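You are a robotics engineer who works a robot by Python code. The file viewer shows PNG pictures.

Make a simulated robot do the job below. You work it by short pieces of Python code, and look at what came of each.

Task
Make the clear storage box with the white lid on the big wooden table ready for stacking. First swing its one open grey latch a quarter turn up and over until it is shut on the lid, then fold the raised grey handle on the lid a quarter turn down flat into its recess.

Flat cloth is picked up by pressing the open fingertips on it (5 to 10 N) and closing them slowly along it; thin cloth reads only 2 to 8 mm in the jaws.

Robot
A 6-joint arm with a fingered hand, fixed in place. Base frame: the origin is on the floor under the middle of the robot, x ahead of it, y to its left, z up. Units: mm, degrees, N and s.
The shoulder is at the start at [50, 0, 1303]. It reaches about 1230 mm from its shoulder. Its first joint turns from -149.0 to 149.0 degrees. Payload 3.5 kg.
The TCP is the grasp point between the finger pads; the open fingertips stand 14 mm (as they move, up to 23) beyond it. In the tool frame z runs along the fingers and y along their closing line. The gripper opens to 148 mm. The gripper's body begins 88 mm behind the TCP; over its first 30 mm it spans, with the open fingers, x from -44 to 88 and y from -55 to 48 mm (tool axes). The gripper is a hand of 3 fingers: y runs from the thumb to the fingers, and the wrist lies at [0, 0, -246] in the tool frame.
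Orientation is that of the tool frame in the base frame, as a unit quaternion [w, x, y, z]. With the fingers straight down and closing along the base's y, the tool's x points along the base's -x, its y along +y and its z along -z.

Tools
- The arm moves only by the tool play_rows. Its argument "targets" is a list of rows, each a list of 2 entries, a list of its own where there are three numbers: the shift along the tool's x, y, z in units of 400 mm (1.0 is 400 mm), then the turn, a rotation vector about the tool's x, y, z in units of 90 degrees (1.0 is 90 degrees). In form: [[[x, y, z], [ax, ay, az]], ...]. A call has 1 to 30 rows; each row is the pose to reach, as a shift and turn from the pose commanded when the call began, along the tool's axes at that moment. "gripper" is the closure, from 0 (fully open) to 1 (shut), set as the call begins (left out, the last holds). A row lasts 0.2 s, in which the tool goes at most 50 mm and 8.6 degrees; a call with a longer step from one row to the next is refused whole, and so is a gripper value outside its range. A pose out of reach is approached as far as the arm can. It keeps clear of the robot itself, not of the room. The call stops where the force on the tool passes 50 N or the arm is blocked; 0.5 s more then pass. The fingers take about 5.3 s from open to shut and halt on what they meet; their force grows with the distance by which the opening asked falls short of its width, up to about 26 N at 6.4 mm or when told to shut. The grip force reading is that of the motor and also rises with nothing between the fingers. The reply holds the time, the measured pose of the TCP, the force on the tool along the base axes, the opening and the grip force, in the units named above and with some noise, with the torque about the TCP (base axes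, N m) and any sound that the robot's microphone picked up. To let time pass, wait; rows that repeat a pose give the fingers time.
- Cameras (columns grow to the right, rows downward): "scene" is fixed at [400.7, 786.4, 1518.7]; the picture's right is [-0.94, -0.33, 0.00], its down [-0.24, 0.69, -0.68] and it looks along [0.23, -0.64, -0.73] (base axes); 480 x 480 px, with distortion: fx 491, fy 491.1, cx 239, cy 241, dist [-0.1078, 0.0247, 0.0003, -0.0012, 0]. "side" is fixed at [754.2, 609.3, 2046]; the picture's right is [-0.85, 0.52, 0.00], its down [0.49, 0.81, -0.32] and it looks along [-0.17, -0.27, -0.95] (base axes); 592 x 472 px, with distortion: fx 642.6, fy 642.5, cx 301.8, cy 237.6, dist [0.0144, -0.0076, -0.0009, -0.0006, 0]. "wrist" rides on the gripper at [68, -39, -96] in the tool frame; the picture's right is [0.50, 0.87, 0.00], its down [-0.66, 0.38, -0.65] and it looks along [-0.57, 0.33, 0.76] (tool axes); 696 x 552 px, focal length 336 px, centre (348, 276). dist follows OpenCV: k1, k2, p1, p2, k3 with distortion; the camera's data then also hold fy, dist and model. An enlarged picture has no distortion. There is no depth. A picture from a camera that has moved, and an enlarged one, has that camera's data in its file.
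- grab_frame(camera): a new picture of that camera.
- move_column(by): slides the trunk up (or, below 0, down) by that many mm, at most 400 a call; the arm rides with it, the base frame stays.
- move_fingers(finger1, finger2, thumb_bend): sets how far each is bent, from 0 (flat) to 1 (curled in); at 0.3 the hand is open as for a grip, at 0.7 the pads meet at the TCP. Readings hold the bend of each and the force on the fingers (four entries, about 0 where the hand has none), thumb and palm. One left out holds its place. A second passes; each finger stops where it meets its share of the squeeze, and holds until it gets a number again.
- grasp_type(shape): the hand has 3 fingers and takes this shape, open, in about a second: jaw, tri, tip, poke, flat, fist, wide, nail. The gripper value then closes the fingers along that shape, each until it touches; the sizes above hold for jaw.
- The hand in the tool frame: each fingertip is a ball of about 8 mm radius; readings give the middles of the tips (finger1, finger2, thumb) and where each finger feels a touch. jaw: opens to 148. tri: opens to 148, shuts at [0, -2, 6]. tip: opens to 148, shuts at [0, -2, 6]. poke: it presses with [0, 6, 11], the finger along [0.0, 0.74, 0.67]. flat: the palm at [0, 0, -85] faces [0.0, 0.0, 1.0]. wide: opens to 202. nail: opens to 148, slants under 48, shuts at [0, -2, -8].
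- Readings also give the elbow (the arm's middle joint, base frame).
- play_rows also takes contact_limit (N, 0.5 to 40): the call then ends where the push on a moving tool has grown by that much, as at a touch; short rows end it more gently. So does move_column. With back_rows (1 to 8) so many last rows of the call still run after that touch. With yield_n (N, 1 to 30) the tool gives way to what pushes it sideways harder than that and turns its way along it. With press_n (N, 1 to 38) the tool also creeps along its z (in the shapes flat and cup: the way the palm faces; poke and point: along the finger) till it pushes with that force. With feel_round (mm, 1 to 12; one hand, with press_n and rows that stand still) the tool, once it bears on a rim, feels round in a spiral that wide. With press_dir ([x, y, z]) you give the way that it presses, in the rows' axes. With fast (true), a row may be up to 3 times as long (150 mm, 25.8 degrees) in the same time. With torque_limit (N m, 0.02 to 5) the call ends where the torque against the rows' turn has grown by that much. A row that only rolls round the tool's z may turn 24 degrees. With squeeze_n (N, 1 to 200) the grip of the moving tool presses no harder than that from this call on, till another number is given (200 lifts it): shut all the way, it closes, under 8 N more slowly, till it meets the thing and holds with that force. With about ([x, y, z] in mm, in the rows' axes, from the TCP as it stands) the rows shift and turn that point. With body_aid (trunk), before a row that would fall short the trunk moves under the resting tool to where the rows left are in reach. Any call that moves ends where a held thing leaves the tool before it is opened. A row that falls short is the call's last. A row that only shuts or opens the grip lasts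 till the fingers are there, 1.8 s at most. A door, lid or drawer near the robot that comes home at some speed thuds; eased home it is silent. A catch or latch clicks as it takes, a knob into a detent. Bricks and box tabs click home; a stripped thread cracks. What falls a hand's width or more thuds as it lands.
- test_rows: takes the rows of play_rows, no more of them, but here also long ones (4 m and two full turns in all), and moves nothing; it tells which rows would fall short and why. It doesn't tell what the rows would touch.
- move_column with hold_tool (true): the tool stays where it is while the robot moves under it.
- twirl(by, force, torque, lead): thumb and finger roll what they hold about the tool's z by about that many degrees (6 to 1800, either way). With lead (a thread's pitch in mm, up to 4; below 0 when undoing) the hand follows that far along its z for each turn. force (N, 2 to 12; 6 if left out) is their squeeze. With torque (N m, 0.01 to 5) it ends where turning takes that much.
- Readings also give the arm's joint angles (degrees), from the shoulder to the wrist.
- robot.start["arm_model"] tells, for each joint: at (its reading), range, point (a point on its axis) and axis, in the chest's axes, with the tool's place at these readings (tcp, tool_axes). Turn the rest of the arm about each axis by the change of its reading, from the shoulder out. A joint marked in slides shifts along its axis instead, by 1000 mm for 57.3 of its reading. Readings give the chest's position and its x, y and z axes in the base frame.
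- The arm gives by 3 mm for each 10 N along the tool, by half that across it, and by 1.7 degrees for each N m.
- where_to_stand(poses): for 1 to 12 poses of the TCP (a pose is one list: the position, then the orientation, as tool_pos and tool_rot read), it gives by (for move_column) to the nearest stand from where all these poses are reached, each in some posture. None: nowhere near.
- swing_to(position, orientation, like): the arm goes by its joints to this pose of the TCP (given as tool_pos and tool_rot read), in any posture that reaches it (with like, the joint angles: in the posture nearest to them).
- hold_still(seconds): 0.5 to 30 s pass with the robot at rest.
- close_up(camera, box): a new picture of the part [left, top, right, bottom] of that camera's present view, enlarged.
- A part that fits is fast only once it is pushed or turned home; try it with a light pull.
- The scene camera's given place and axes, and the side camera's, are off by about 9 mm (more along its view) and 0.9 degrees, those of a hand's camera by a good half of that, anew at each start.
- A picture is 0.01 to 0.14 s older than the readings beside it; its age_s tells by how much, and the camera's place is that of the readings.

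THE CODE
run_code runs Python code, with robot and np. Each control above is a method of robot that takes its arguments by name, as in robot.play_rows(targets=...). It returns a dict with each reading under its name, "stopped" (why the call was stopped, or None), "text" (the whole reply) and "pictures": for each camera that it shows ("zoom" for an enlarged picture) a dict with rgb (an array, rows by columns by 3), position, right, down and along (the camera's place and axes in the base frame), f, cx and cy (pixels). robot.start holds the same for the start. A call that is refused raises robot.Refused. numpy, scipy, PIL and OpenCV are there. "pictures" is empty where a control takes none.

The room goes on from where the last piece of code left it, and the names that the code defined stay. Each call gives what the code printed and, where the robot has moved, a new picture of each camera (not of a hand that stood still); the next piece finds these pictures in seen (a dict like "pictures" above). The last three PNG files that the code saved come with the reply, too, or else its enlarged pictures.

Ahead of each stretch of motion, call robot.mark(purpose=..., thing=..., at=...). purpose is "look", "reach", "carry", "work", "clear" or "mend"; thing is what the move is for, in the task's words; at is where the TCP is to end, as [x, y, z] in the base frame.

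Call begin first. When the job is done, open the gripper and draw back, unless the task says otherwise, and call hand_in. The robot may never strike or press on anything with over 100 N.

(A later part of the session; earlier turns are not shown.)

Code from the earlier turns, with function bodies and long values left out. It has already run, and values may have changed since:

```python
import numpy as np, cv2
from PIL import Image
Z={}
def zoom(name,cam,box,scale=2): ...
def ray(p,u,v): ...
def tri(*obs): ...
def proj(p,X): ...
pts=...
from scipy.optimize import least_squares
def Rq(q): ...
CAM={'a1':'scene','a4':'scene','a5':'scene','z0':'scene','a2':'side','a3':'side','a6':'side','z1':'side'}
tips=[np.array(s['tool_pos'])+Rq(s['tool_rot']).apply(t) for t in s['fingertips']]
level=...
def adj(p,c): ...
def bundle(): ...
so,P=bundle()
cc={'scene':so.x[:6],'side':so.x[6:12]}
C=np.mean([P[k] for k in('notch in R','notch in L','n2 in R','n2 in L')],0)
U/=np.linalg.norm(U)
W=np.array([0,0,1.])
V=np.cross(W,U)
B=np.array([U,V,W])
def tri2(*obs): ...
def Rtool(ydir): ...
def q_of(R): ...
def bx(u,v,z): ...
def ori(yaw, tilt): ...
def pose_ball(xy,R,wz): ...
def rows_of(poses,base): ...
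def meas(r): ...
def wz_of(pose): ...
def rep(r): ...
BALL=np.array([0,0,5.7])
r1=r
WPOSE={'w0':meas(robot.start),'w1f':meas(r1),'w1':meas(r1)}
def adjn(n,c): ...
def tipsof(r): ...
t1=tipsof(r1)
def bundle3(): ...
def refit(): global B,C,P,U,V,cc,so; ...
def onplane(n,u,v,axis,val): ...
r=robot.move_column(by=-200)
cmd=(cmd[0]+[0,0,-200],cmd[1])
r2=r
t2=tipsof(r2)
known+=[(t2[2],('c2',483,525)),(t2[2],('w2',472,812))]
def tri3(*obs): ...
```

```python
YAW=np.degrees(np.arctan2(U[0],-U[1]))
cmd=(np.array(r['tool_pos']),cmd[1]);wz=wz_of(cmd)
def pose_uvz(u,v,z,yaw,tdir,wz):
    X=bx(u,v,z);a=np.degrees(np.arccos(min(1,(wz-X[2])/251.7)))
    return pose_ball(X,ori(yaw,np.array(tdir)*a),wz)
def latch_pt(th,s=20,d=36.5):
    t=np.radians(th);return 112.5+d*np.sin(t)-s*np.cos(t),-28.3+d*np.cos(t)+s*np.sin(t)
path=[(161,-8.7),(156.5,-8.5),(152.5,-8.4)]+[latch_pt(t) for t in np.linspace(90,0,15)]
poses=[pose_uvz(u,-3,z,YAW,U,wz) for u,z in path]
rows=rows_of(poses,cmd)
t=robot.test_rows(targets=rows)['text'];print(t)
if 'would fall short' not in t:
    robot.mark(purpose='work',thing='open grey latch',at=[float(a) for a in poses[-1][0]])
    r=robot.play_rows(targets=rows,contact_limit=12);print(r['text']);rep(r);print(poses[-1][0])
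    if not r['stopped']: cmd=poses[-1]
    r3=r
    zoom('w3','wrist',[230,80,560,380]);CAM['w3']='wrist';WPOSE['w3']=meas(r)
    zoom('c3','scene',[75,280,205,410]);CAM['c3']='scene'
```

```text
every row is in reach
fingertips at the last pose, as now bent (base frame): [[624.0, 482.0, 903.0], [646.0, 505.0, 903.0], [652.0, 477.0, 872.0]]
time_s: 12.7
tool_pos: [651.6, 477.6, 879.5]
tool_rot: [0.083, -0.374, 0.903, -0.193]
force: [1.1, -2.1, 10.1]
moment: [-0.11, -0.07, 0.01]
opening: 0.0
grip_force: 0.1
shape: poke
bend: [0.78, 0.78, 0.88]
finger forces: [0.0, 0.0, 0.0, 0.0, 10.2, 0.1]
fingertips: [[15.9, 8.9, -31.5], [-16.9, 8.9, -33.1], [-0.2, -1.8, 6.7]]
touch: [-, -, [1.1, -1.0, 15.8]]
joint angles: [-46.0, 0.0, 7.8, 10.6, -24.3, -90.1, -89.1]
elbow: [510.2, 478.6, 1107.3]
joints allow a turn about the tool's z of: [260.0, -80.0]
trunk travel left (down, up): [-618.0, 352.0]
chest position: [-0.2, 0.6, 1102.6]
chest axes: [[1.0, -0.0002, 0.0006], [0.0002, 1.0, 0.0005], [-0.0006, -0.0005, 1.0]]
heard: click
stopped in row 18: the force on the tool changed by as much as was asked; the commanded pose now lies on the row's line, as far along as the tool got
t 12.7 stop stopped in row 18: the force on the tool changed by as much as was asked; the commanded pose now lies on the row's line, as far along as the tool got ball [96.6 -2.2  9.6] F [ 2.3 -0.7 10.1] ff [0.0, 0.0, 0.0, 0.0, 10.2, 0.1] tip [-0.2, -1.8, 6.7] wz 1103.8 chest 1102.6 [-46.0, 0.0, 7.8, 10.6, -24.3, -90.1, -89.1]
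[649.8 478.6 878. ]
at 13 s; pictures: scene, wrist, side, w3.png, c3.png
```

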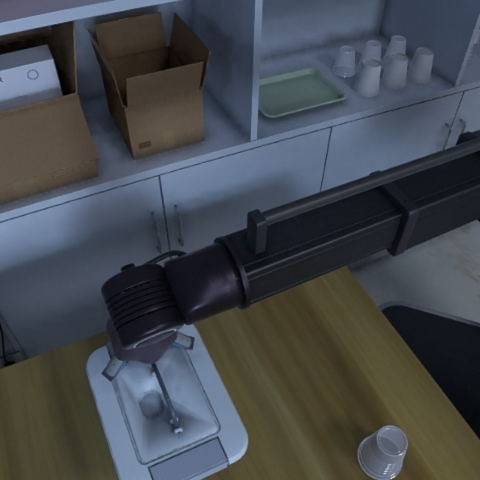

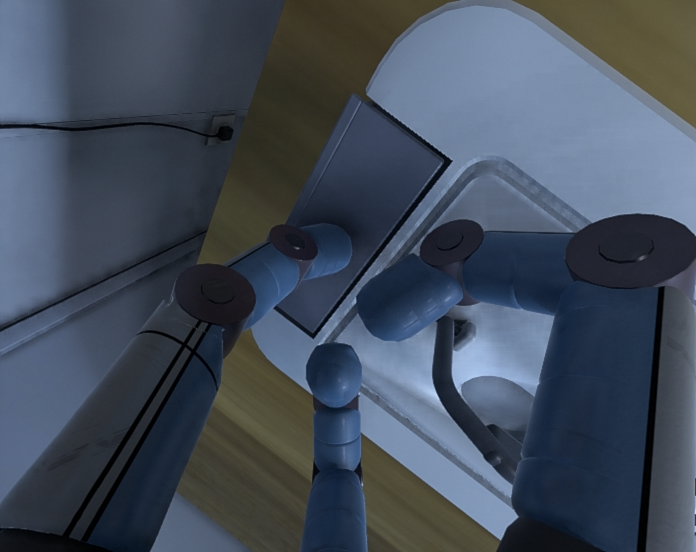

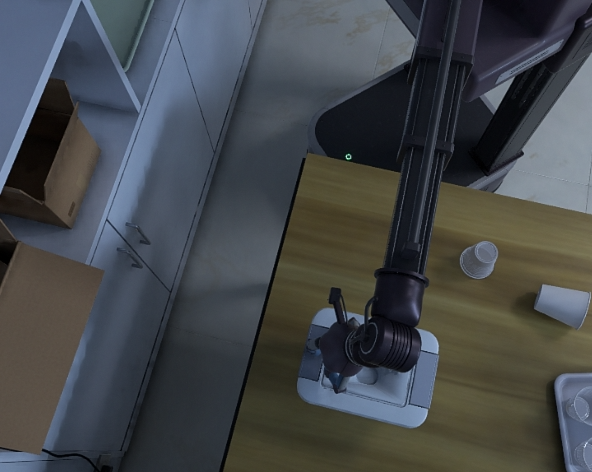

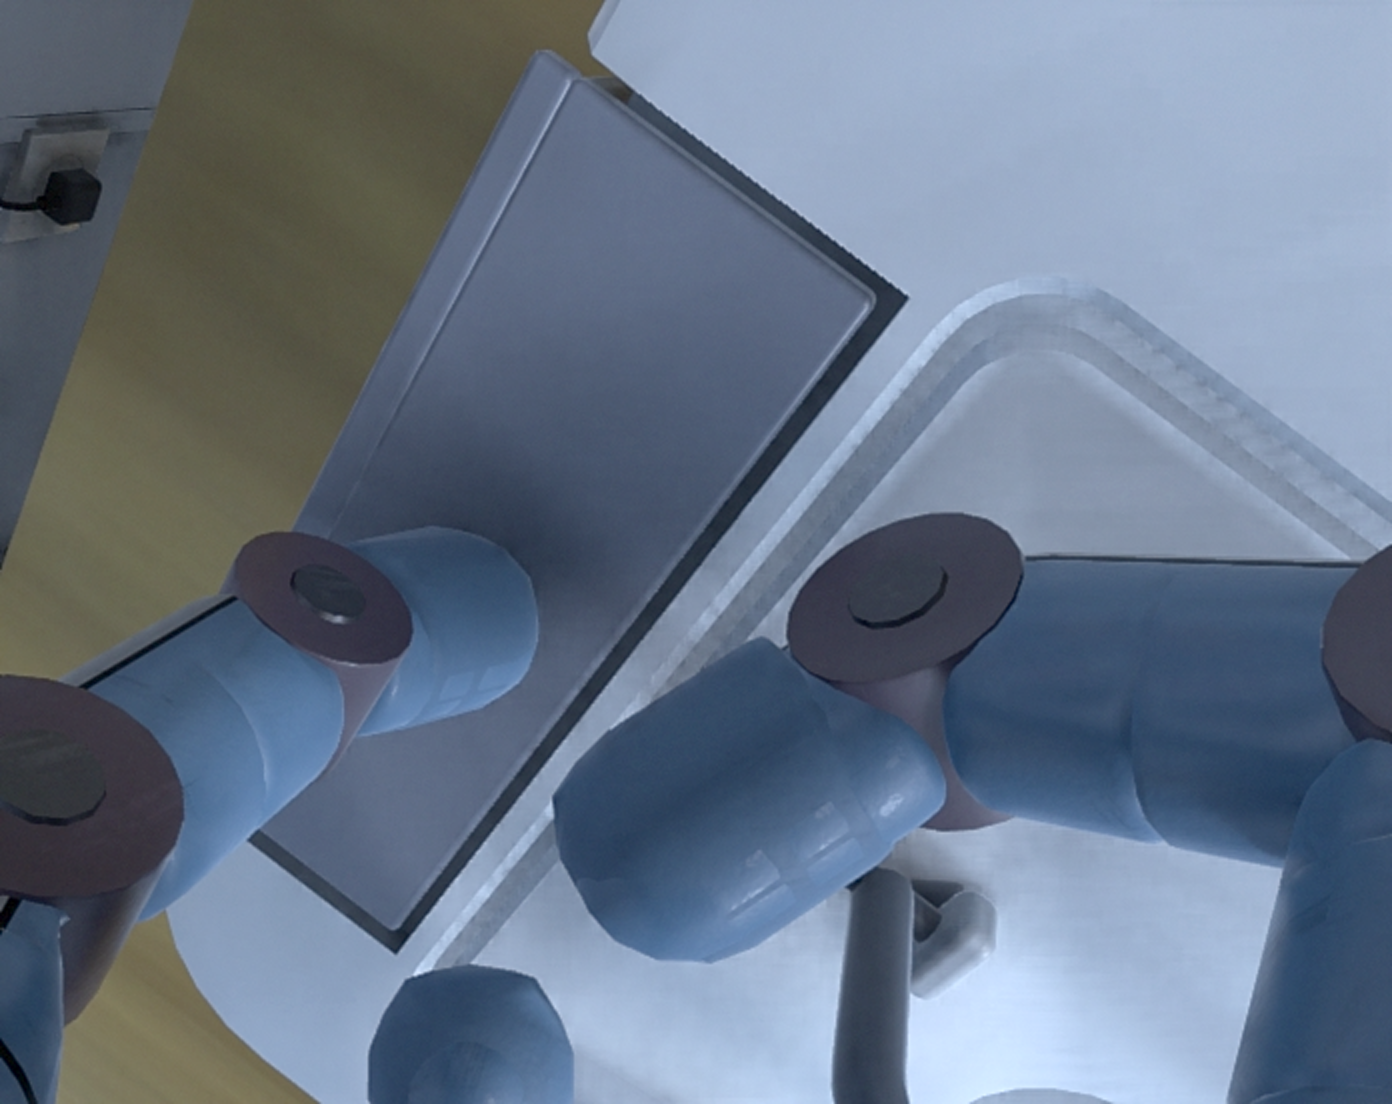

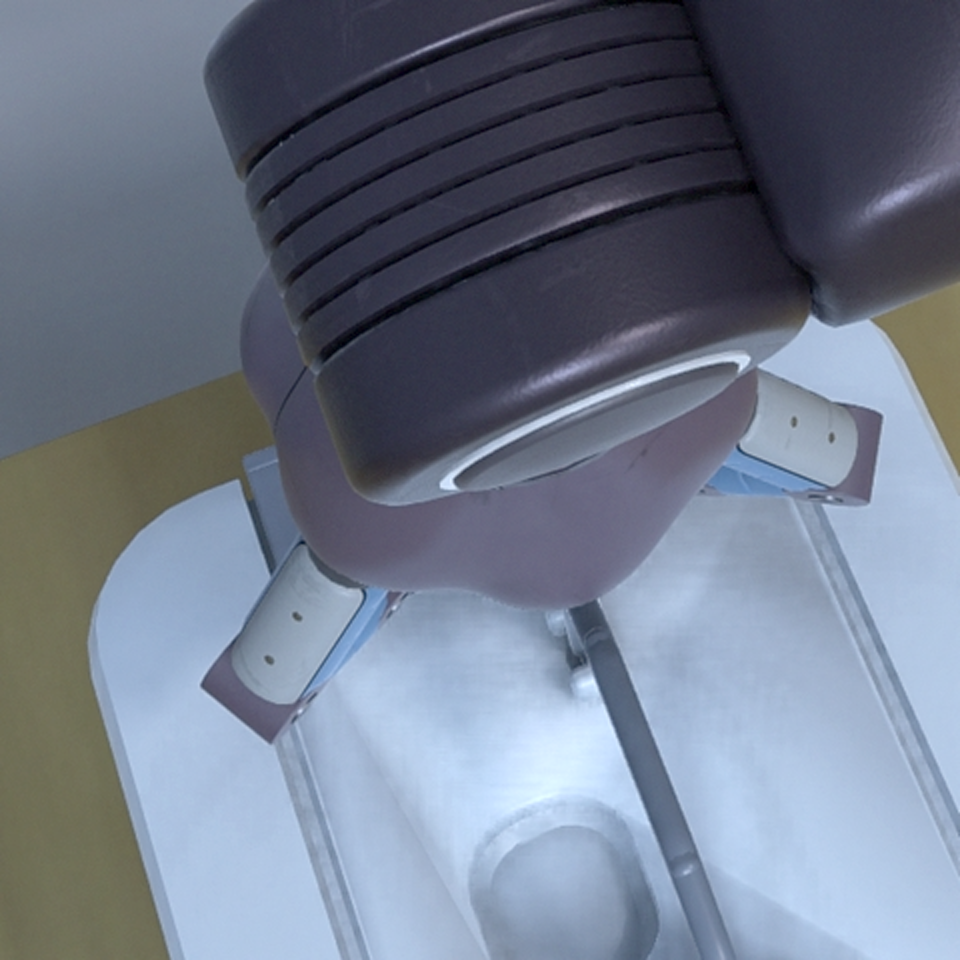

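```python
zoom('w3b','wrist',[400,300,580,500]);CAM['w3b']='wrist';WPOSE['w3b']=meas(r3)
print('latch tip',onplane('w3',872,294,1,-47.5),onplane('w3',908,298,2,0),onplane('w3',872,294,2,0),onplane('w3',397,953,2,0))
im=Z['w3b']['rgb'].copy();pp=adjn('w3b',cc)
for u in (46,24,12,0):
    for z in (4,36,41,46):
        q=proj(pp,bx(u,-4,z));cv2.circle(im,(int(q[0]),int(q[1])),4,(255,0,0),-1);cv2.putText(im,f'{u},{z}',(int(q[0])+5,int(q[1])),0,0.5,(255,255,0),1)
Image.fromarray(im).save('w3b.png')
```

```text
latch tip [ 84.8 -47.5  -7.5] [ 82.2 -50.4   0. ] [ 84.8 -49.    0. ] [81.6 48.1 -0. ]
at 13 s; pictures: w3b.png
```

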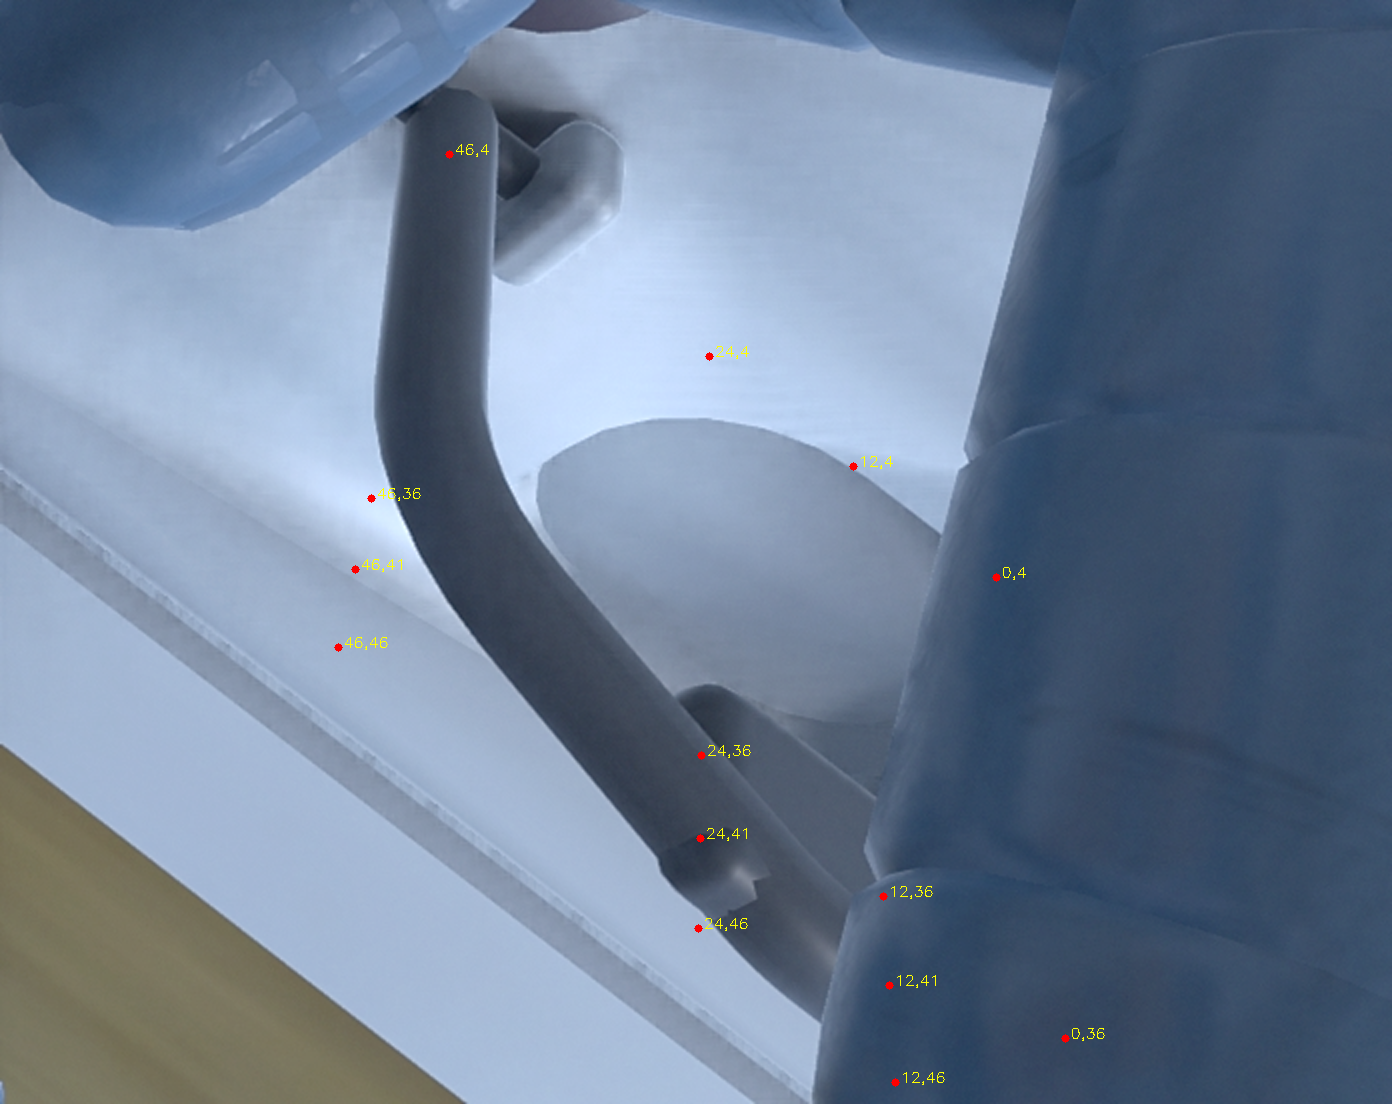

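```python
robot.mark(purpose='clear',thing='grey latch',at=[float(a) for a in np.array(r['tool_pos'])+[0,0,23]])
r=robot.move_column(by=25);rep(r)
cmd=meas(r);wz=wz_of(cmd)
b0=B@(cmd[0]+cmd[1].apply(BALL)-C);print(b0)
N=10;poses=[]
for i in range(N):
    t=0.5-0.5*np.cos(np.pi*(i+1)/N)
    e=1-(1-t)**2.5
    u=b0[0]*(1-t);v=b0[1]+(-26-b0[1])*e;z=b0[2]+(41-b0[2])*e+4*np.sin(np.pi*t)
    ang=np.pi/2*t
    poses.append(pose_uvz(u,v,z,YAW,U*np.cos(ang)+V*np.sin(ang),wz))
# clearance of the hand's parts to the handle
hp=[np.array([s*u,-4,z]) for s in(1,-1) for u,z in[(46,4),(46,12),(46,20),(45,29),(40,35),(32,38),(24,41),(16,42.5),(8,43.5),(0,44)]]
parts=np.array([[0,0,5.7],[0,-12,-5],[0,-30,-28],[16,9,-31.5],[-17,9,-33],[31,18,-24],[-31,18,-24],[44,25,-31],[-44,25,-31],[56,32,-39],[-56,32,-39],[68,-39,-85]])
prev=cmd
for p,R in poses:
    X=(p+R.apply(parts)-C)@B.T
    d=np.array([[np.linalg.norm(x-h) for h in hp] for x in X]).min(1)-12.5
    print(X[0],'clear',round(d.min(),1),d.argmin(),'low',round(X[:,2].min()),'step',round(np.degrees((prev[1].inv()*R).magnitude()),1));prev=(p,R)
rows=rows_of(poses,cmd)
print(robot.test_rows(targets=rows)['text'])
```

```text
t 13.7 stop None ball [93.1 -2.5 34.3] F [-0.3 -0.8  0.2] ff [0.0, 0.0, 0.0, 0.1, 0.0, 0.0] tip [-0.1, 0.7, 5.3] wz 1128.7 chest 1128.1 [-46.0, 0.0, 7.8, 10.6, -24.1, -90.0, -89.1]
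[93.9 -2.6 34.3]
[91.6 -4.  35. ] clear 30.6 6 low 35 step 0.7
[84.9 -7.8 36.9] clear 25.3 6 low 37 step 3.0
[ 74.5 -12.8  39.6] clear 20.1 0 low 40 step 4.7
[ 61.4 -17.9  42.2] clear 12.7 0 low 42 step 6.1
[ 46.9 -21.9  43.8] clear 8.6 0 low 44 step 6.9
[ 32.4 -24.4  44.1] clear 8.7 0 low 44 step 6.9
[ 19.3 -25.5  43.3] clear 9.3 0 low 43 step 6.2
[  9.  -25.9  42.2] clear 9.5 0 low 42 step 4.9
[  2.3 -26.   41.3] clear 9.8 0 low 41 step 3.1
[  0. -26.  41.] clear 9.7 0 low 41 step 1.1
every row is in reach
fingertips at the last pose, as now bent (base frame): [[541.0, 510.0, 931.0], [561.0, 530.0, 946.0], [570.0, 526.0, 905.0]]
at 14 s; pictures: scene, wrist, side
```

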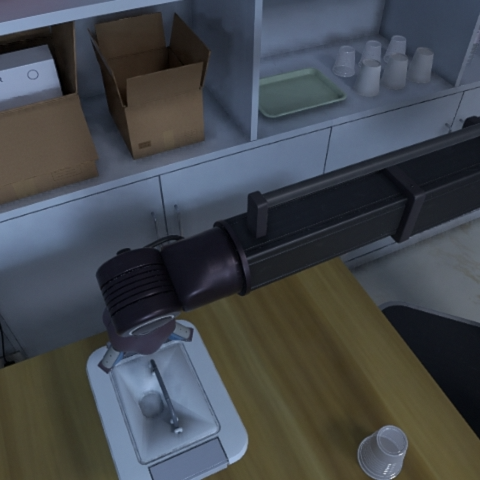

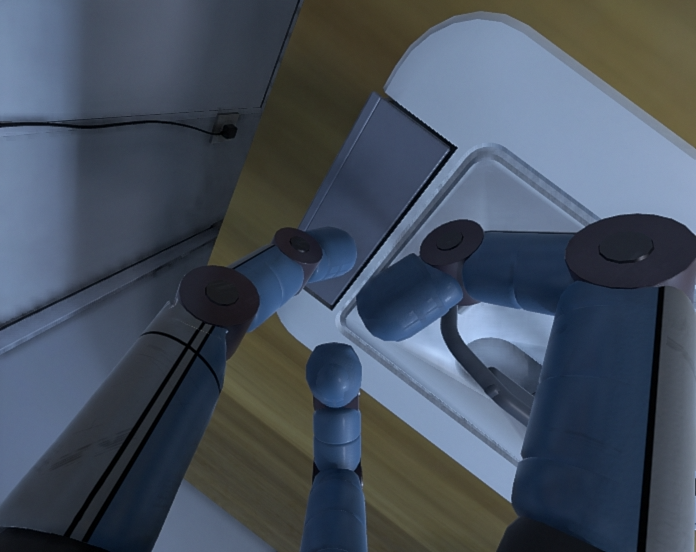

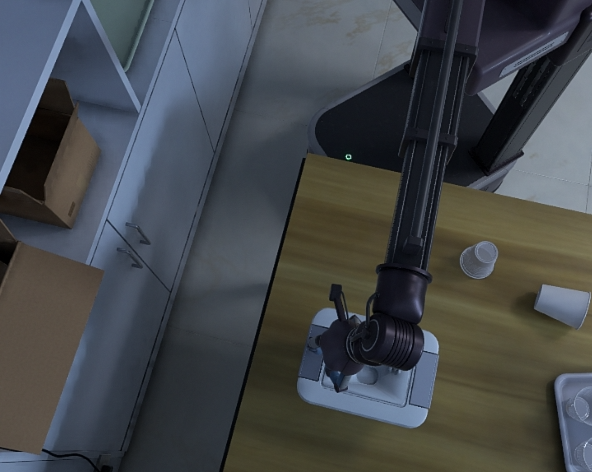

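```python
robot.mark(purpose='reach',thing='raised grey handle',at=[float(a) for a in poses[-1][0]])
r=robot.play_rows(targets=rows);print(r['text']);rep(r);cmd=poses[-1];r4=r;print(cmd[0])
zoom('w4','wrist',[180,100,540,400]);CAM['w4']='wrist';WPOSE['w4']=meas(r)
im=Z['w4']['rgb'].copy();pp=adjn('w4',cc)
for u in (46,24,0,-24,-46):
    for z in (4,30,41):
        q=proj(pp,bx(u,-4,z));cv2.circle(im,(int(q[0]),int(q[1])),4,(255,0,0),-1);cv2.putText(im,f'{u},{z}',(int(q[0])+5,int(q[1])),0,0.5,(255,255,0),1)
Image.fromarray(im).save('w4.png')
zoom('d4','side',[300,305,440,425]);CAM['d4']='side'
```

```text
time_s: 16.3
tool_pos: [567.9, 522.7, 910.0]
tool_rot: [0.219, -0.369, 0.899, 0.09]
force: [1.0, -0.2, -0.2]
moment: [0.02, 0.03, 0.01]
opening: 0.0
grip_force: 0.1
shape: poke
bend: [0.78, 0.78, 0.89]
finger forces: [0.1, 0.0, 0.0, 0.0, 0.0, 0.0]
fingertips: [[15.9, 8.9, -31.5], [-16.9, 8.9, -33.1], [-0.1, 0.7, 5.3]]
joint angles: [-45.4, 0.0, 3.9, 6.6, -0.4, -62.7, -89.2]
elbow: [416.9, 375.1, 1128.5]
joints allow a turn about the tool's z of: [260.0, -80.0]
trunk travel left (down, up): [-643.0, 327.0]
chest position: [0.7, 1.3, 1128.3]
chest axes: [[1.0, 0.0, 0.0], [0.0, 1.0, -0.0001], [0.0, 0.0001, 1.0]]
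t 16.3 stop None ball [  0.4 -27.2  40.8] F [ 0.8  0.6 -0.2] ff [0.1, 0.0, 0.0, 0.0, 0.0, 0.0] tip [-0.1, 0.7, 5.3] wz 1128.4 chest 1128.3 [-45.4, 0.0, 3.9, 6.6, -0.4, -62.7, -89.2]
[567.9 524.3 910.6]
at 16 s; pictures: scene, wrist, side, w4.png, d4.png
```

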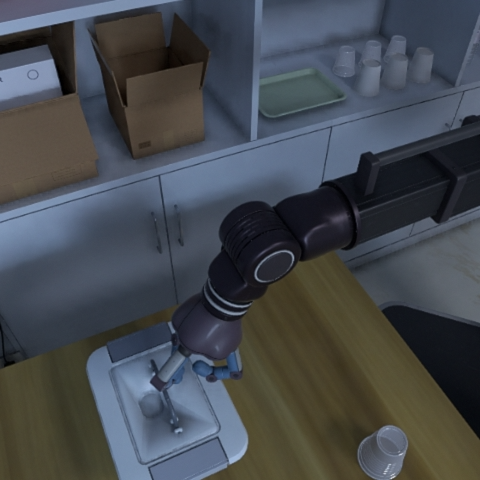

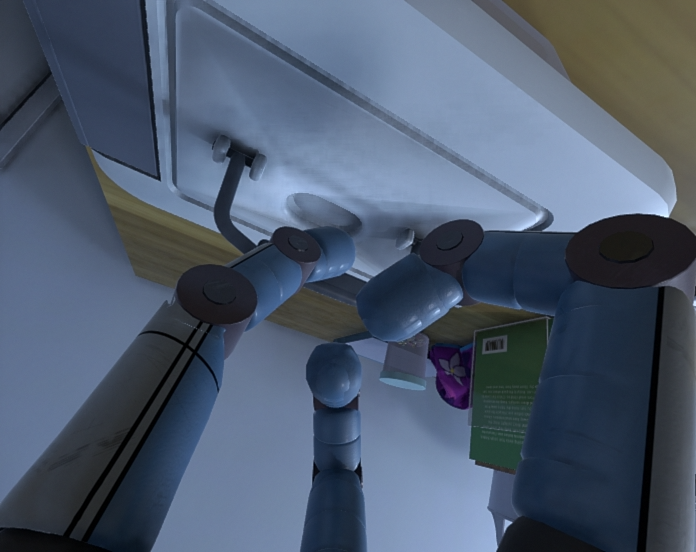

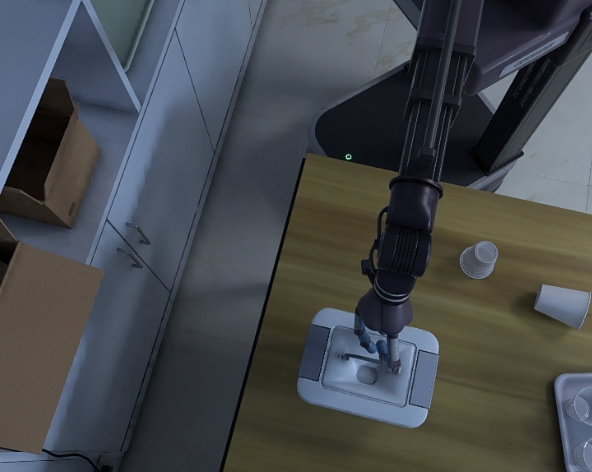

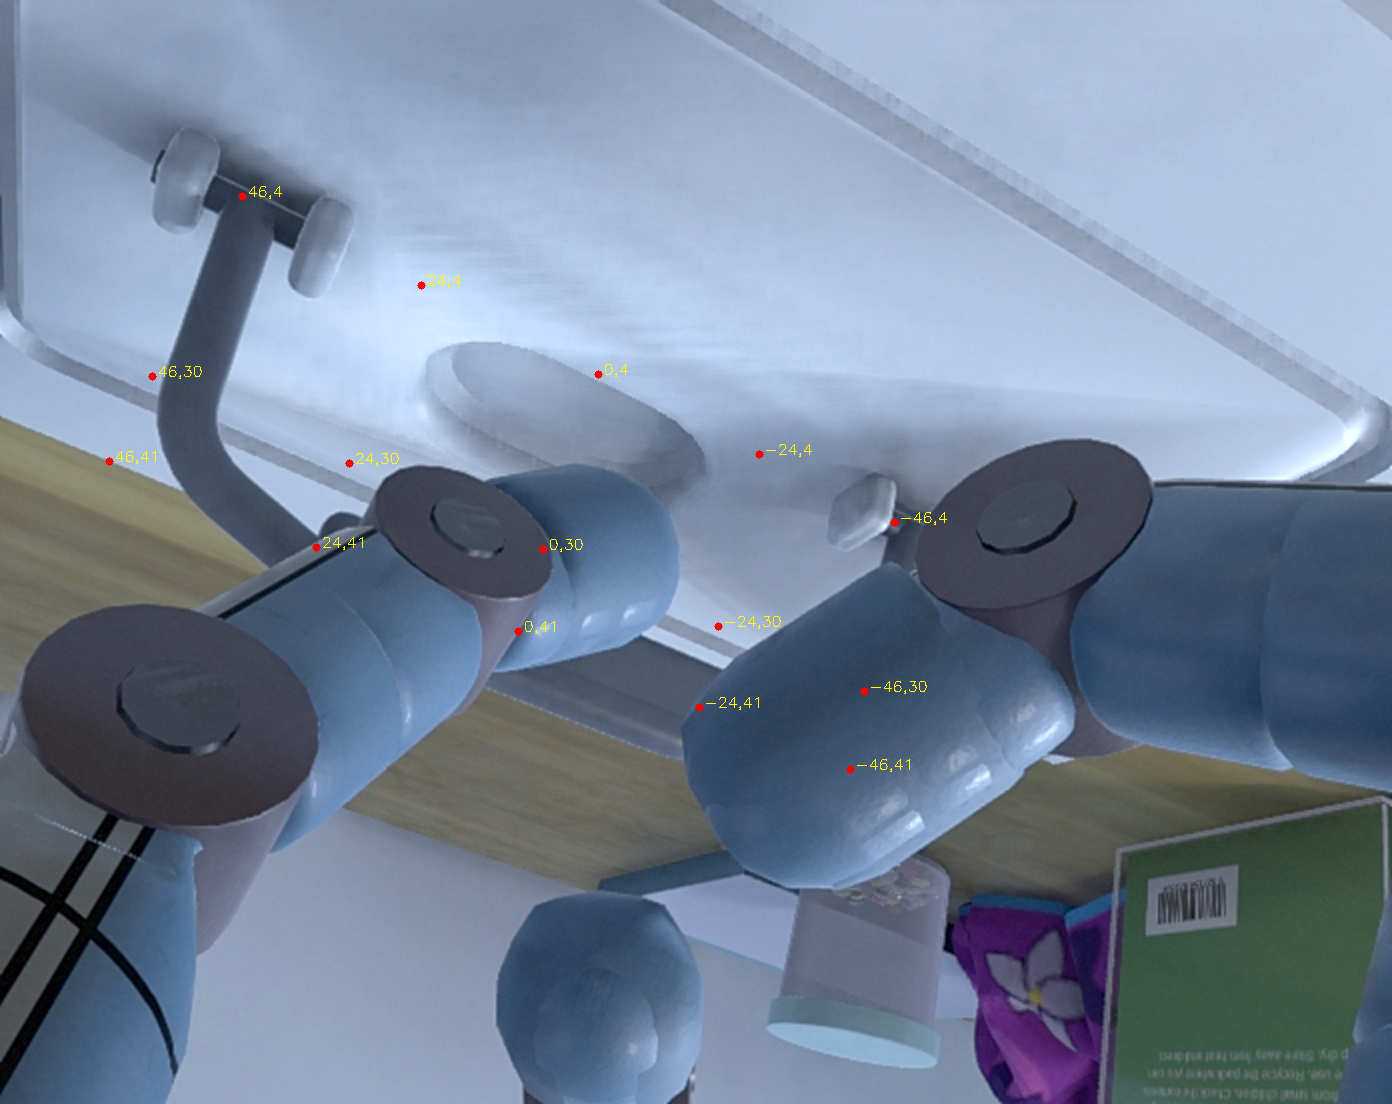

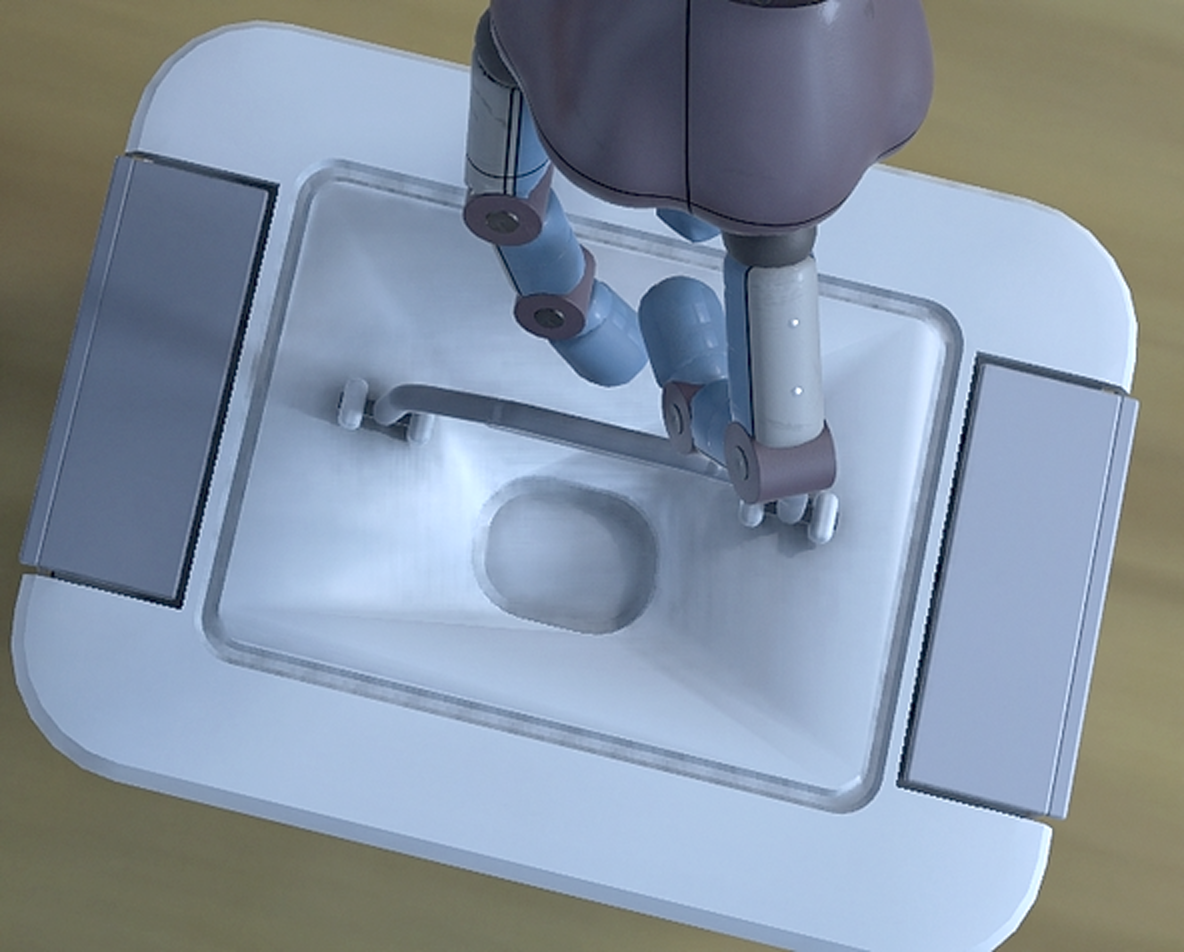

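```python
def h_pt(ph,rr=37.5,d=12.5):
    t=np.radians(ph);return -4+1+rr*np.sin(t)-d*np.cos(t),3.9+rr*np.cos(t)+d*np.sin(t)
wz=wz_of(cmd)
path=[(-21,41.2)]+[h_pt(a) for a in (0,7.5,15,22.5,30)]
poses=[pose_uvz(0,v,z,YAW,V,wz) for v,z in path]
rows=rows_of(poses,cmd)
t=robot.test_rows(targets=rows)['text'];print(t)
if 'would fall short' not in t:
    robot.mark(purpose='work',thing='raised grey handle',at=[float(a) for a in pose_uvz(0,*h_pt(90),YAW,V,wz)[0]])
    r=robot.play_rows(targets=rows,contact_limit=5);print(r['text']);rep(r)
    if not r['stopped']: cmd=poses[-1]
    zoom('d5','side',[300,305,440,425]);CAM['d5']='side'
```

```text
every row is in reach
fingertips at the last pose, as now bent (base frame): [[563.0, 532.0, 932.0], [583.0, 552.0, 948.0], [592.0, 548.0, 906.0]]
time_s: 18.0
tool_pos: [589.4, 546.1, 909.9]
tool_rot: [0.227, -0.369, 0.897, 0.092]
force: [-0.8, 0.6, -0.3]
moment: [0.01, 0.02, -0.02]
opening: 0.0
grip_force: 0.0
shape: poke
bend: [0.78, 0.78, 0.89]
finger forces: [0.1, 0.0, 0.0, 0.0, 0.1, 0.1]
fingertips: [[15.9, 8.9, -31.5], [-16.9, 8.9, -33.1], [-0.1, 0.7, 5.3]]
joint angles: [-45.4, 0.0, 4.7, 7.4, -0.4, -61.6, -89.2]
elbow: [436.1, 391.6, 1125.9]
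joints allow a turn about the tool's z of: [260.0, -80.0]
trunk travel left (down, up): [-643.0, 327.0]
chest position: [-0.2, 0.3, 1127.1]
chest axes: [[1.0, 0.0, 0.0], [0.0, 1.0, -0.0002], [0.0, 0.0002, 1.0]]
t 18.0 stop None ball [-0.9  4.6 40.8] F [-1.  -0.1 -0.3] ff [0.1, 0.0, 0.0, 0.0, 0.1, 0.1] tip [-0.1, 0.7, 5.3] wz 1126.4 chest 1127.1 [-45.4, 0.0, 4.7, 7.4, -0.4, -61.6, -89.2]
at 18 s; pictures: scene, wrist, side, d5.png
```

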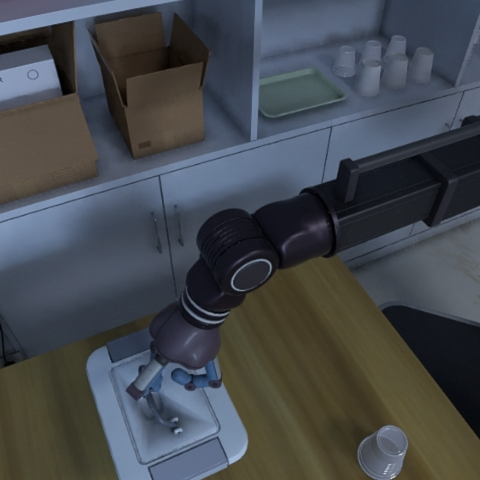

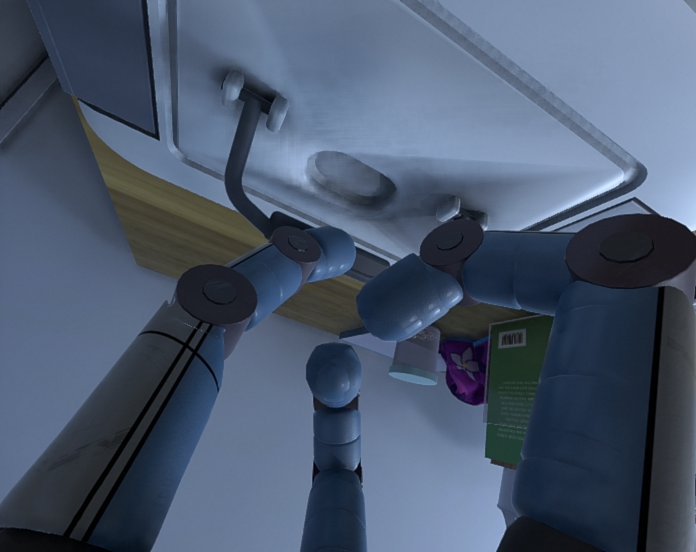

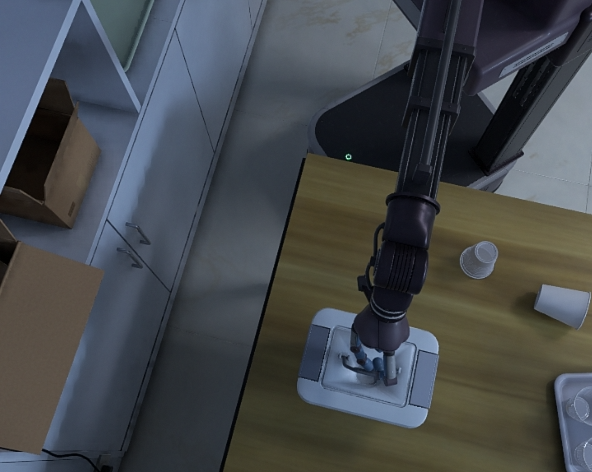

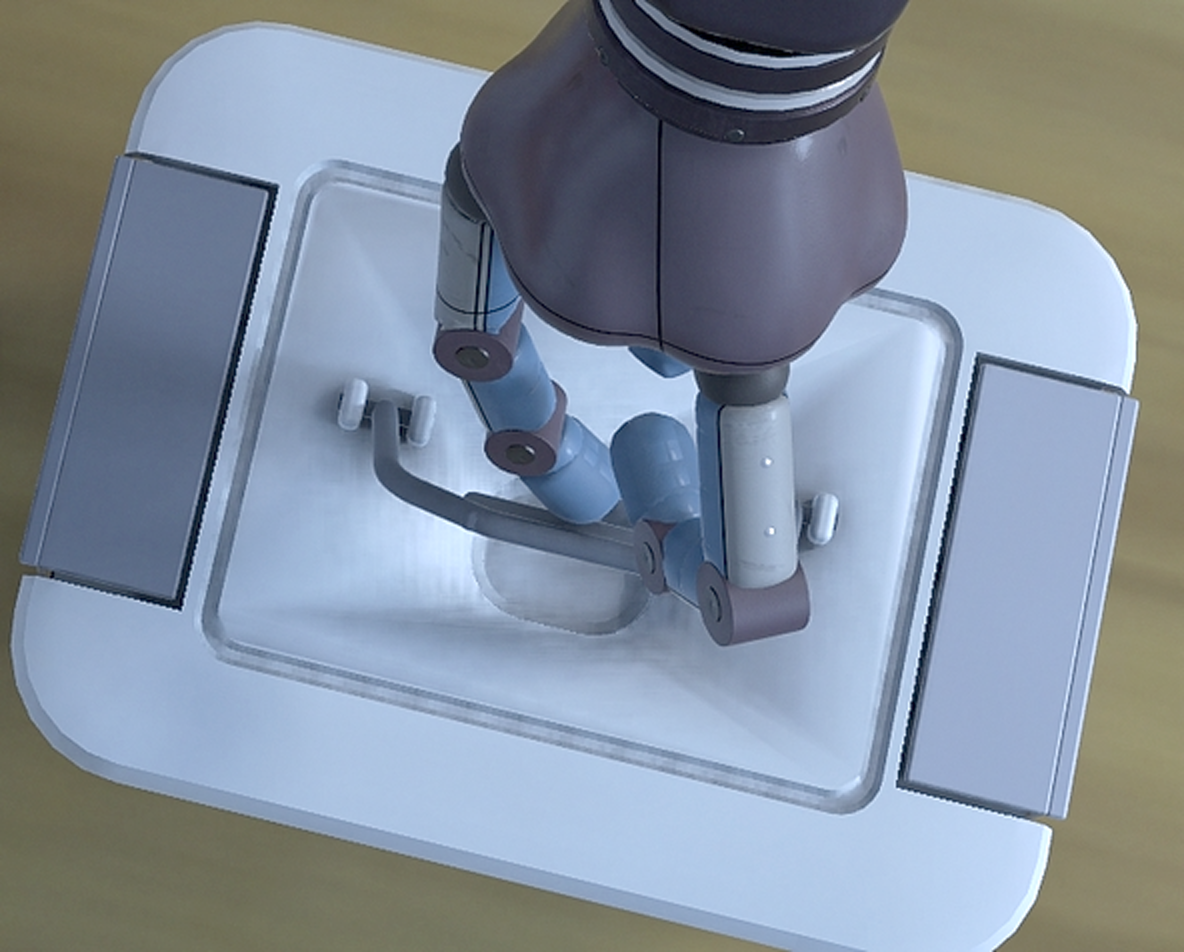

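```python
path=[h_pt(a) for a in (37.5,45,52.5,60,67,73,78,82,85,87.5,90,92,94)]
poses=[pose_uvz(0,v,z,YAW,V,wz) for v,z in path]
rows=rows_of(poses,cmd)
t=robot.test_rows(targets=rows)['text'];print(t)
if 'would fall short' not in t:
    robot.mark(purpose='work',thing='raised grey handle',at=[float(a) for a in poses[-3][0]])
    r=robot.play_rows(targets=rows,contact_limit=5);print(r['text']);rep(r)
    if not r['stopped']: cmd=poses[-1]
    zoom('d6','side',[300,305,440,425]);CAM['d6']='side'
    zoom('w6','wrist',[180,60,540,360]);CAM['w6']='wrist';WPOSE['w6']=meas(r)
```

```text
every row is in reach
fingertips at the last pose, as now bent (base frame): [[593.0, 562.0, 914.0], [616.0, 584.0, 917.0], [614.0, 569.0, 877.0]]
time_s: 21.2
tool_pos: [613.5, 567.6, 885.1]
tool_rot: [0.069, -0.378, 0.923, 0.029]
force: [2.0, -1.5, 8.7]
moment: [0.02, 0.02, 0.04]
opening: 0.0
grip_force: 0.0
shape: poke
bend: [0.78, 0.78, 0.9]
finger forces: [0.0, 0.1, 0.1, 0.1, 8.1, 0.0]
fingertips: [[15.9, 8.9, -31.5], [-16.9, 8.9, -33.1], [0.6, 2.1, 4.6]]
touch: [-, -, [4.5, 3.5, 13.8]]
joint angles: [-45.3, 0.0, 7.9, 10.6, -0.1, -81.4, -89.3]
elbow: [520.7, 469.7, 1128.7]
joints allow a turn about the tool's z of: [260.0, -80.0]
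trunk travel left (down, up): [-643.0, 327.0]
chest position: [-0.3, 0.3, 1127.8]
chest axes: [[1.0, -0.0002, 0.0004], [0.0002, 1.0, 0.0004], [-0.0004, -0.0004, 1.0]]
stopped in row 13: the force on the tool changed by as much as was asked; the commanded pose now lies on the row's line, as far along as the tool got
t 21.2 stop stopped in row 13: the force on the tool changed by as much as was asked; the commanded pose now lies on the row's line, as far along as the tool got ball [-0.5 34.4 15.9] F [2.5 0.4 8.7] ff [0.0, 0.1, 0.1, 0.1, 8.1, 0.0] tip [0.6, 2.1, 4.6] wz 1128.3 chest 1127.8 [-45.3, 0.0, 7.9, 10.6, -0.1, -81.4, -89.3]
at 21 s; pictures: scene, wrist, side, d6.png, w6.png
```

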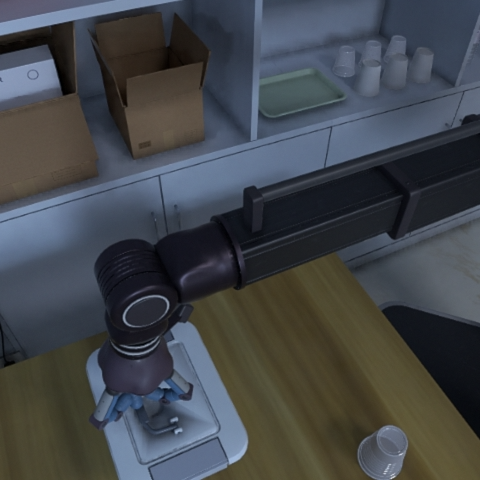

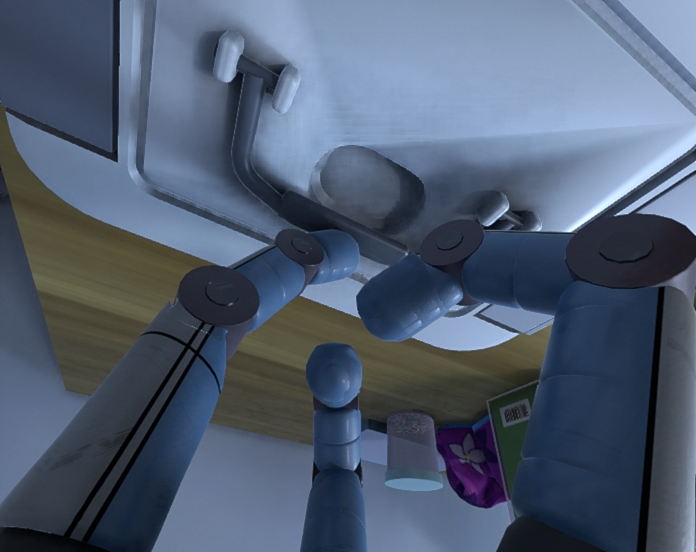

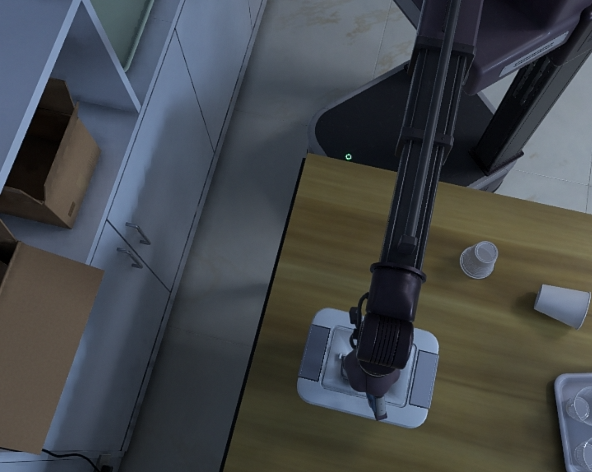

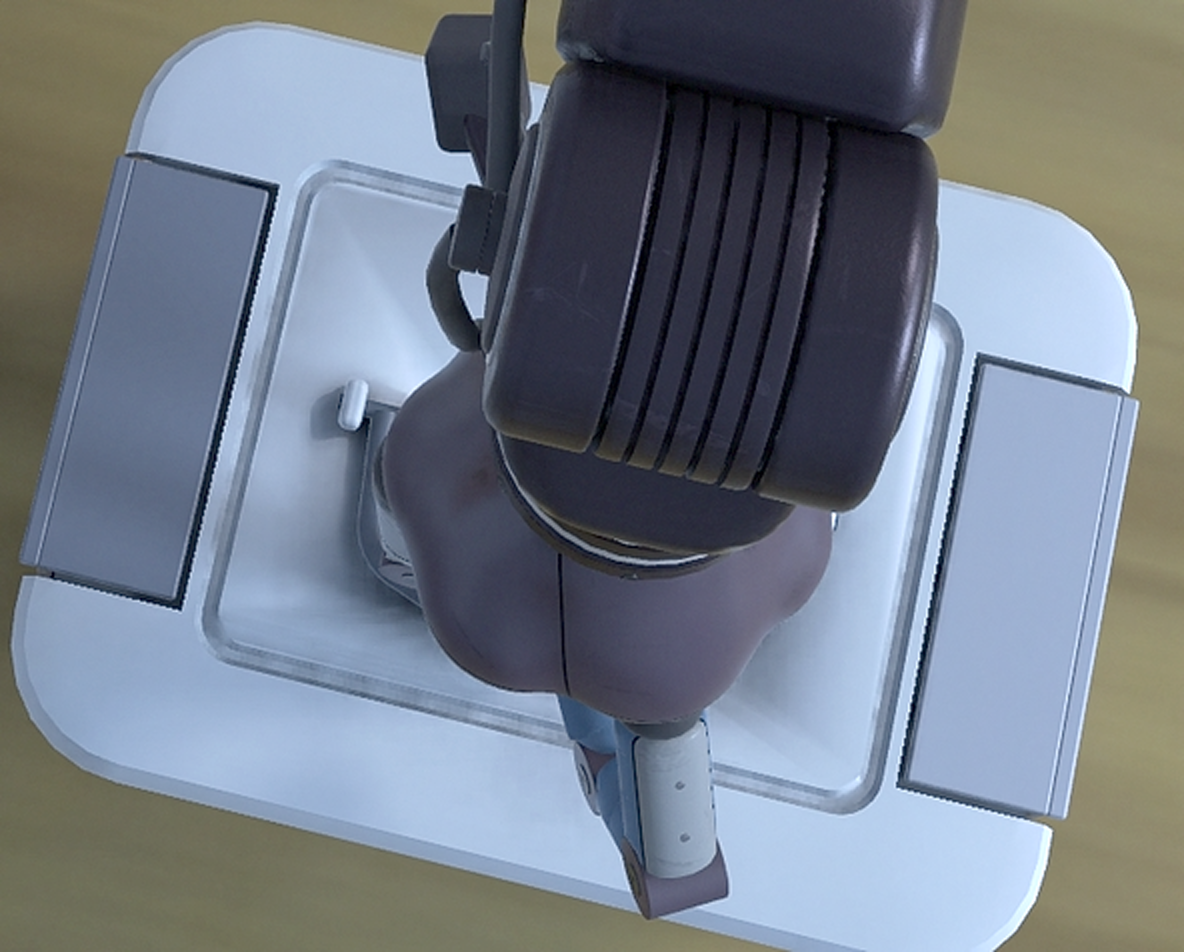

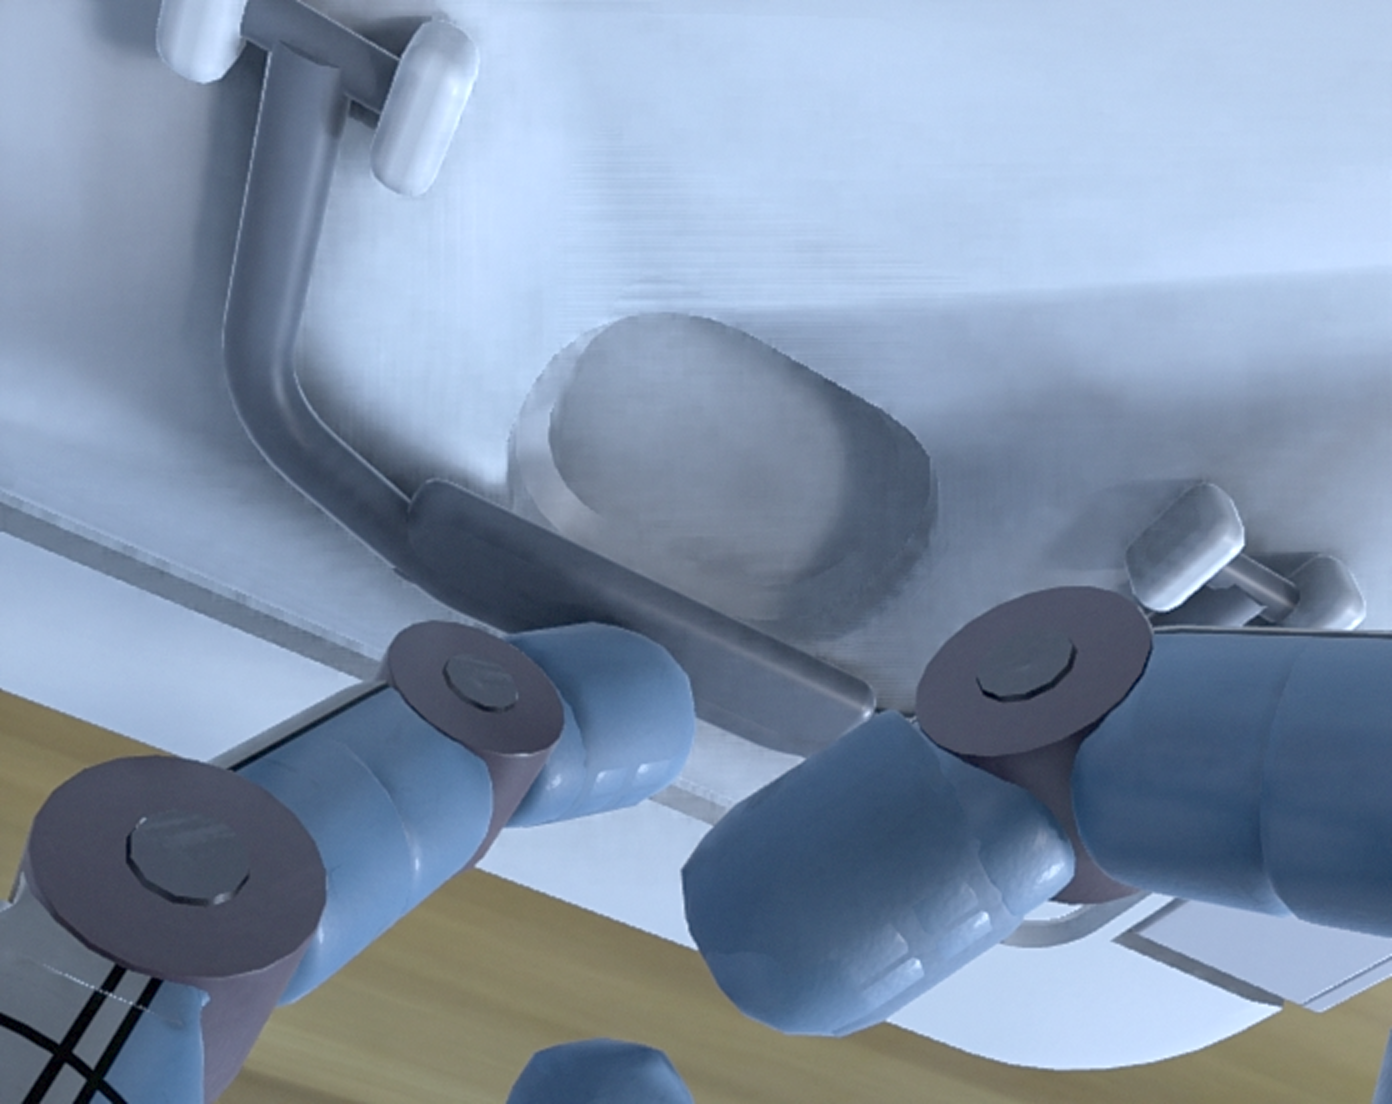

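```python
robot.mark(purpose='clear',thing='grey handle',at=[float(a) for a in np.array(r['tool_pos'])+[0,0,170]])
r=robot.move_column(by=170);rep(r)
r=robot.grasp_type(shape='jaw');print(r['text'])
zoom('c7','scene',[80,310,250,480]);CAM['c7']='scene'
zoom('w7','wrist',[200,0,540,280]);CAM['w7']='wrist';WPOSE['w7']=meas(r)
for n in('c7','w7'):
    im=Z[n]['rgb'].copy();pp=adjn(n,cc)
    for X in [(84.5,47.7,-.4),(84.5,-47.7,-.4),(120.2,47.6,0),(120.2,-47.6,0),(-84.5,47.7,-.4),(-84.5,-47.7,-.4),(24,33,4),(-24,33,4),(0,36,4),(46,-4,4),(-46,-4,4)]:
        q=proj(pp,bx(*X));cv2.circle(im,(int(q[0]),int(q[1])),3,(255,0,0),-1)
    Image.fromarray(im).save(n+'.png')
```

```text
t 23.5 stop None ball [  0.3  35.5 184.6] F [-0.3  1.  -0.1] ff [0.0, 0.0, 0.1, 0.0, 0.0, 0.0] tip [-0.1, -0.3, 6.4] wz 1299.1 chest 1298.0 [-45.4, 0.0, 8.0, 10.6, -0.3, -82.0, -89.2]
time_s: 24.4
tool_pos: [611.5, 569.5, 1055.3]
tool_rot: [0.065, -0.379, 0.923, 0.026]
force: [-0.7, 0.5, 0.0]
moment: [0.0, 0.02, -0.02]
opening: 142.7
grip_force: 0.0
shape: jaw
bend: [0.32, 0.32, 0.32]
finger forces: [0.0, 0.1, 0.0, 0.0, 0.0, 0.1]
fingertips: [[67.9, 38.5, 6.9], [-68.0, 38.9, 8.1], [0.0, -78.8, 6.9]]
joint angles: [-45.4, 0.0, 8.0, 10.6, -0.3, -82.0, -89.2]
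elbow: [514.4, 475.1, 1296.5]
trunk travel left (down, up): [-813.0, 157.0]
chest position: [0.1, 0.6, 1297.5]
chest axes: [[1.0, 0.0, 0.0], [0.0, 1.0, -0.0002], [0.0, 0.0002, 1.0]]
at 24 s; pictures: scene, wrist, side, c7.png, w7.png
```

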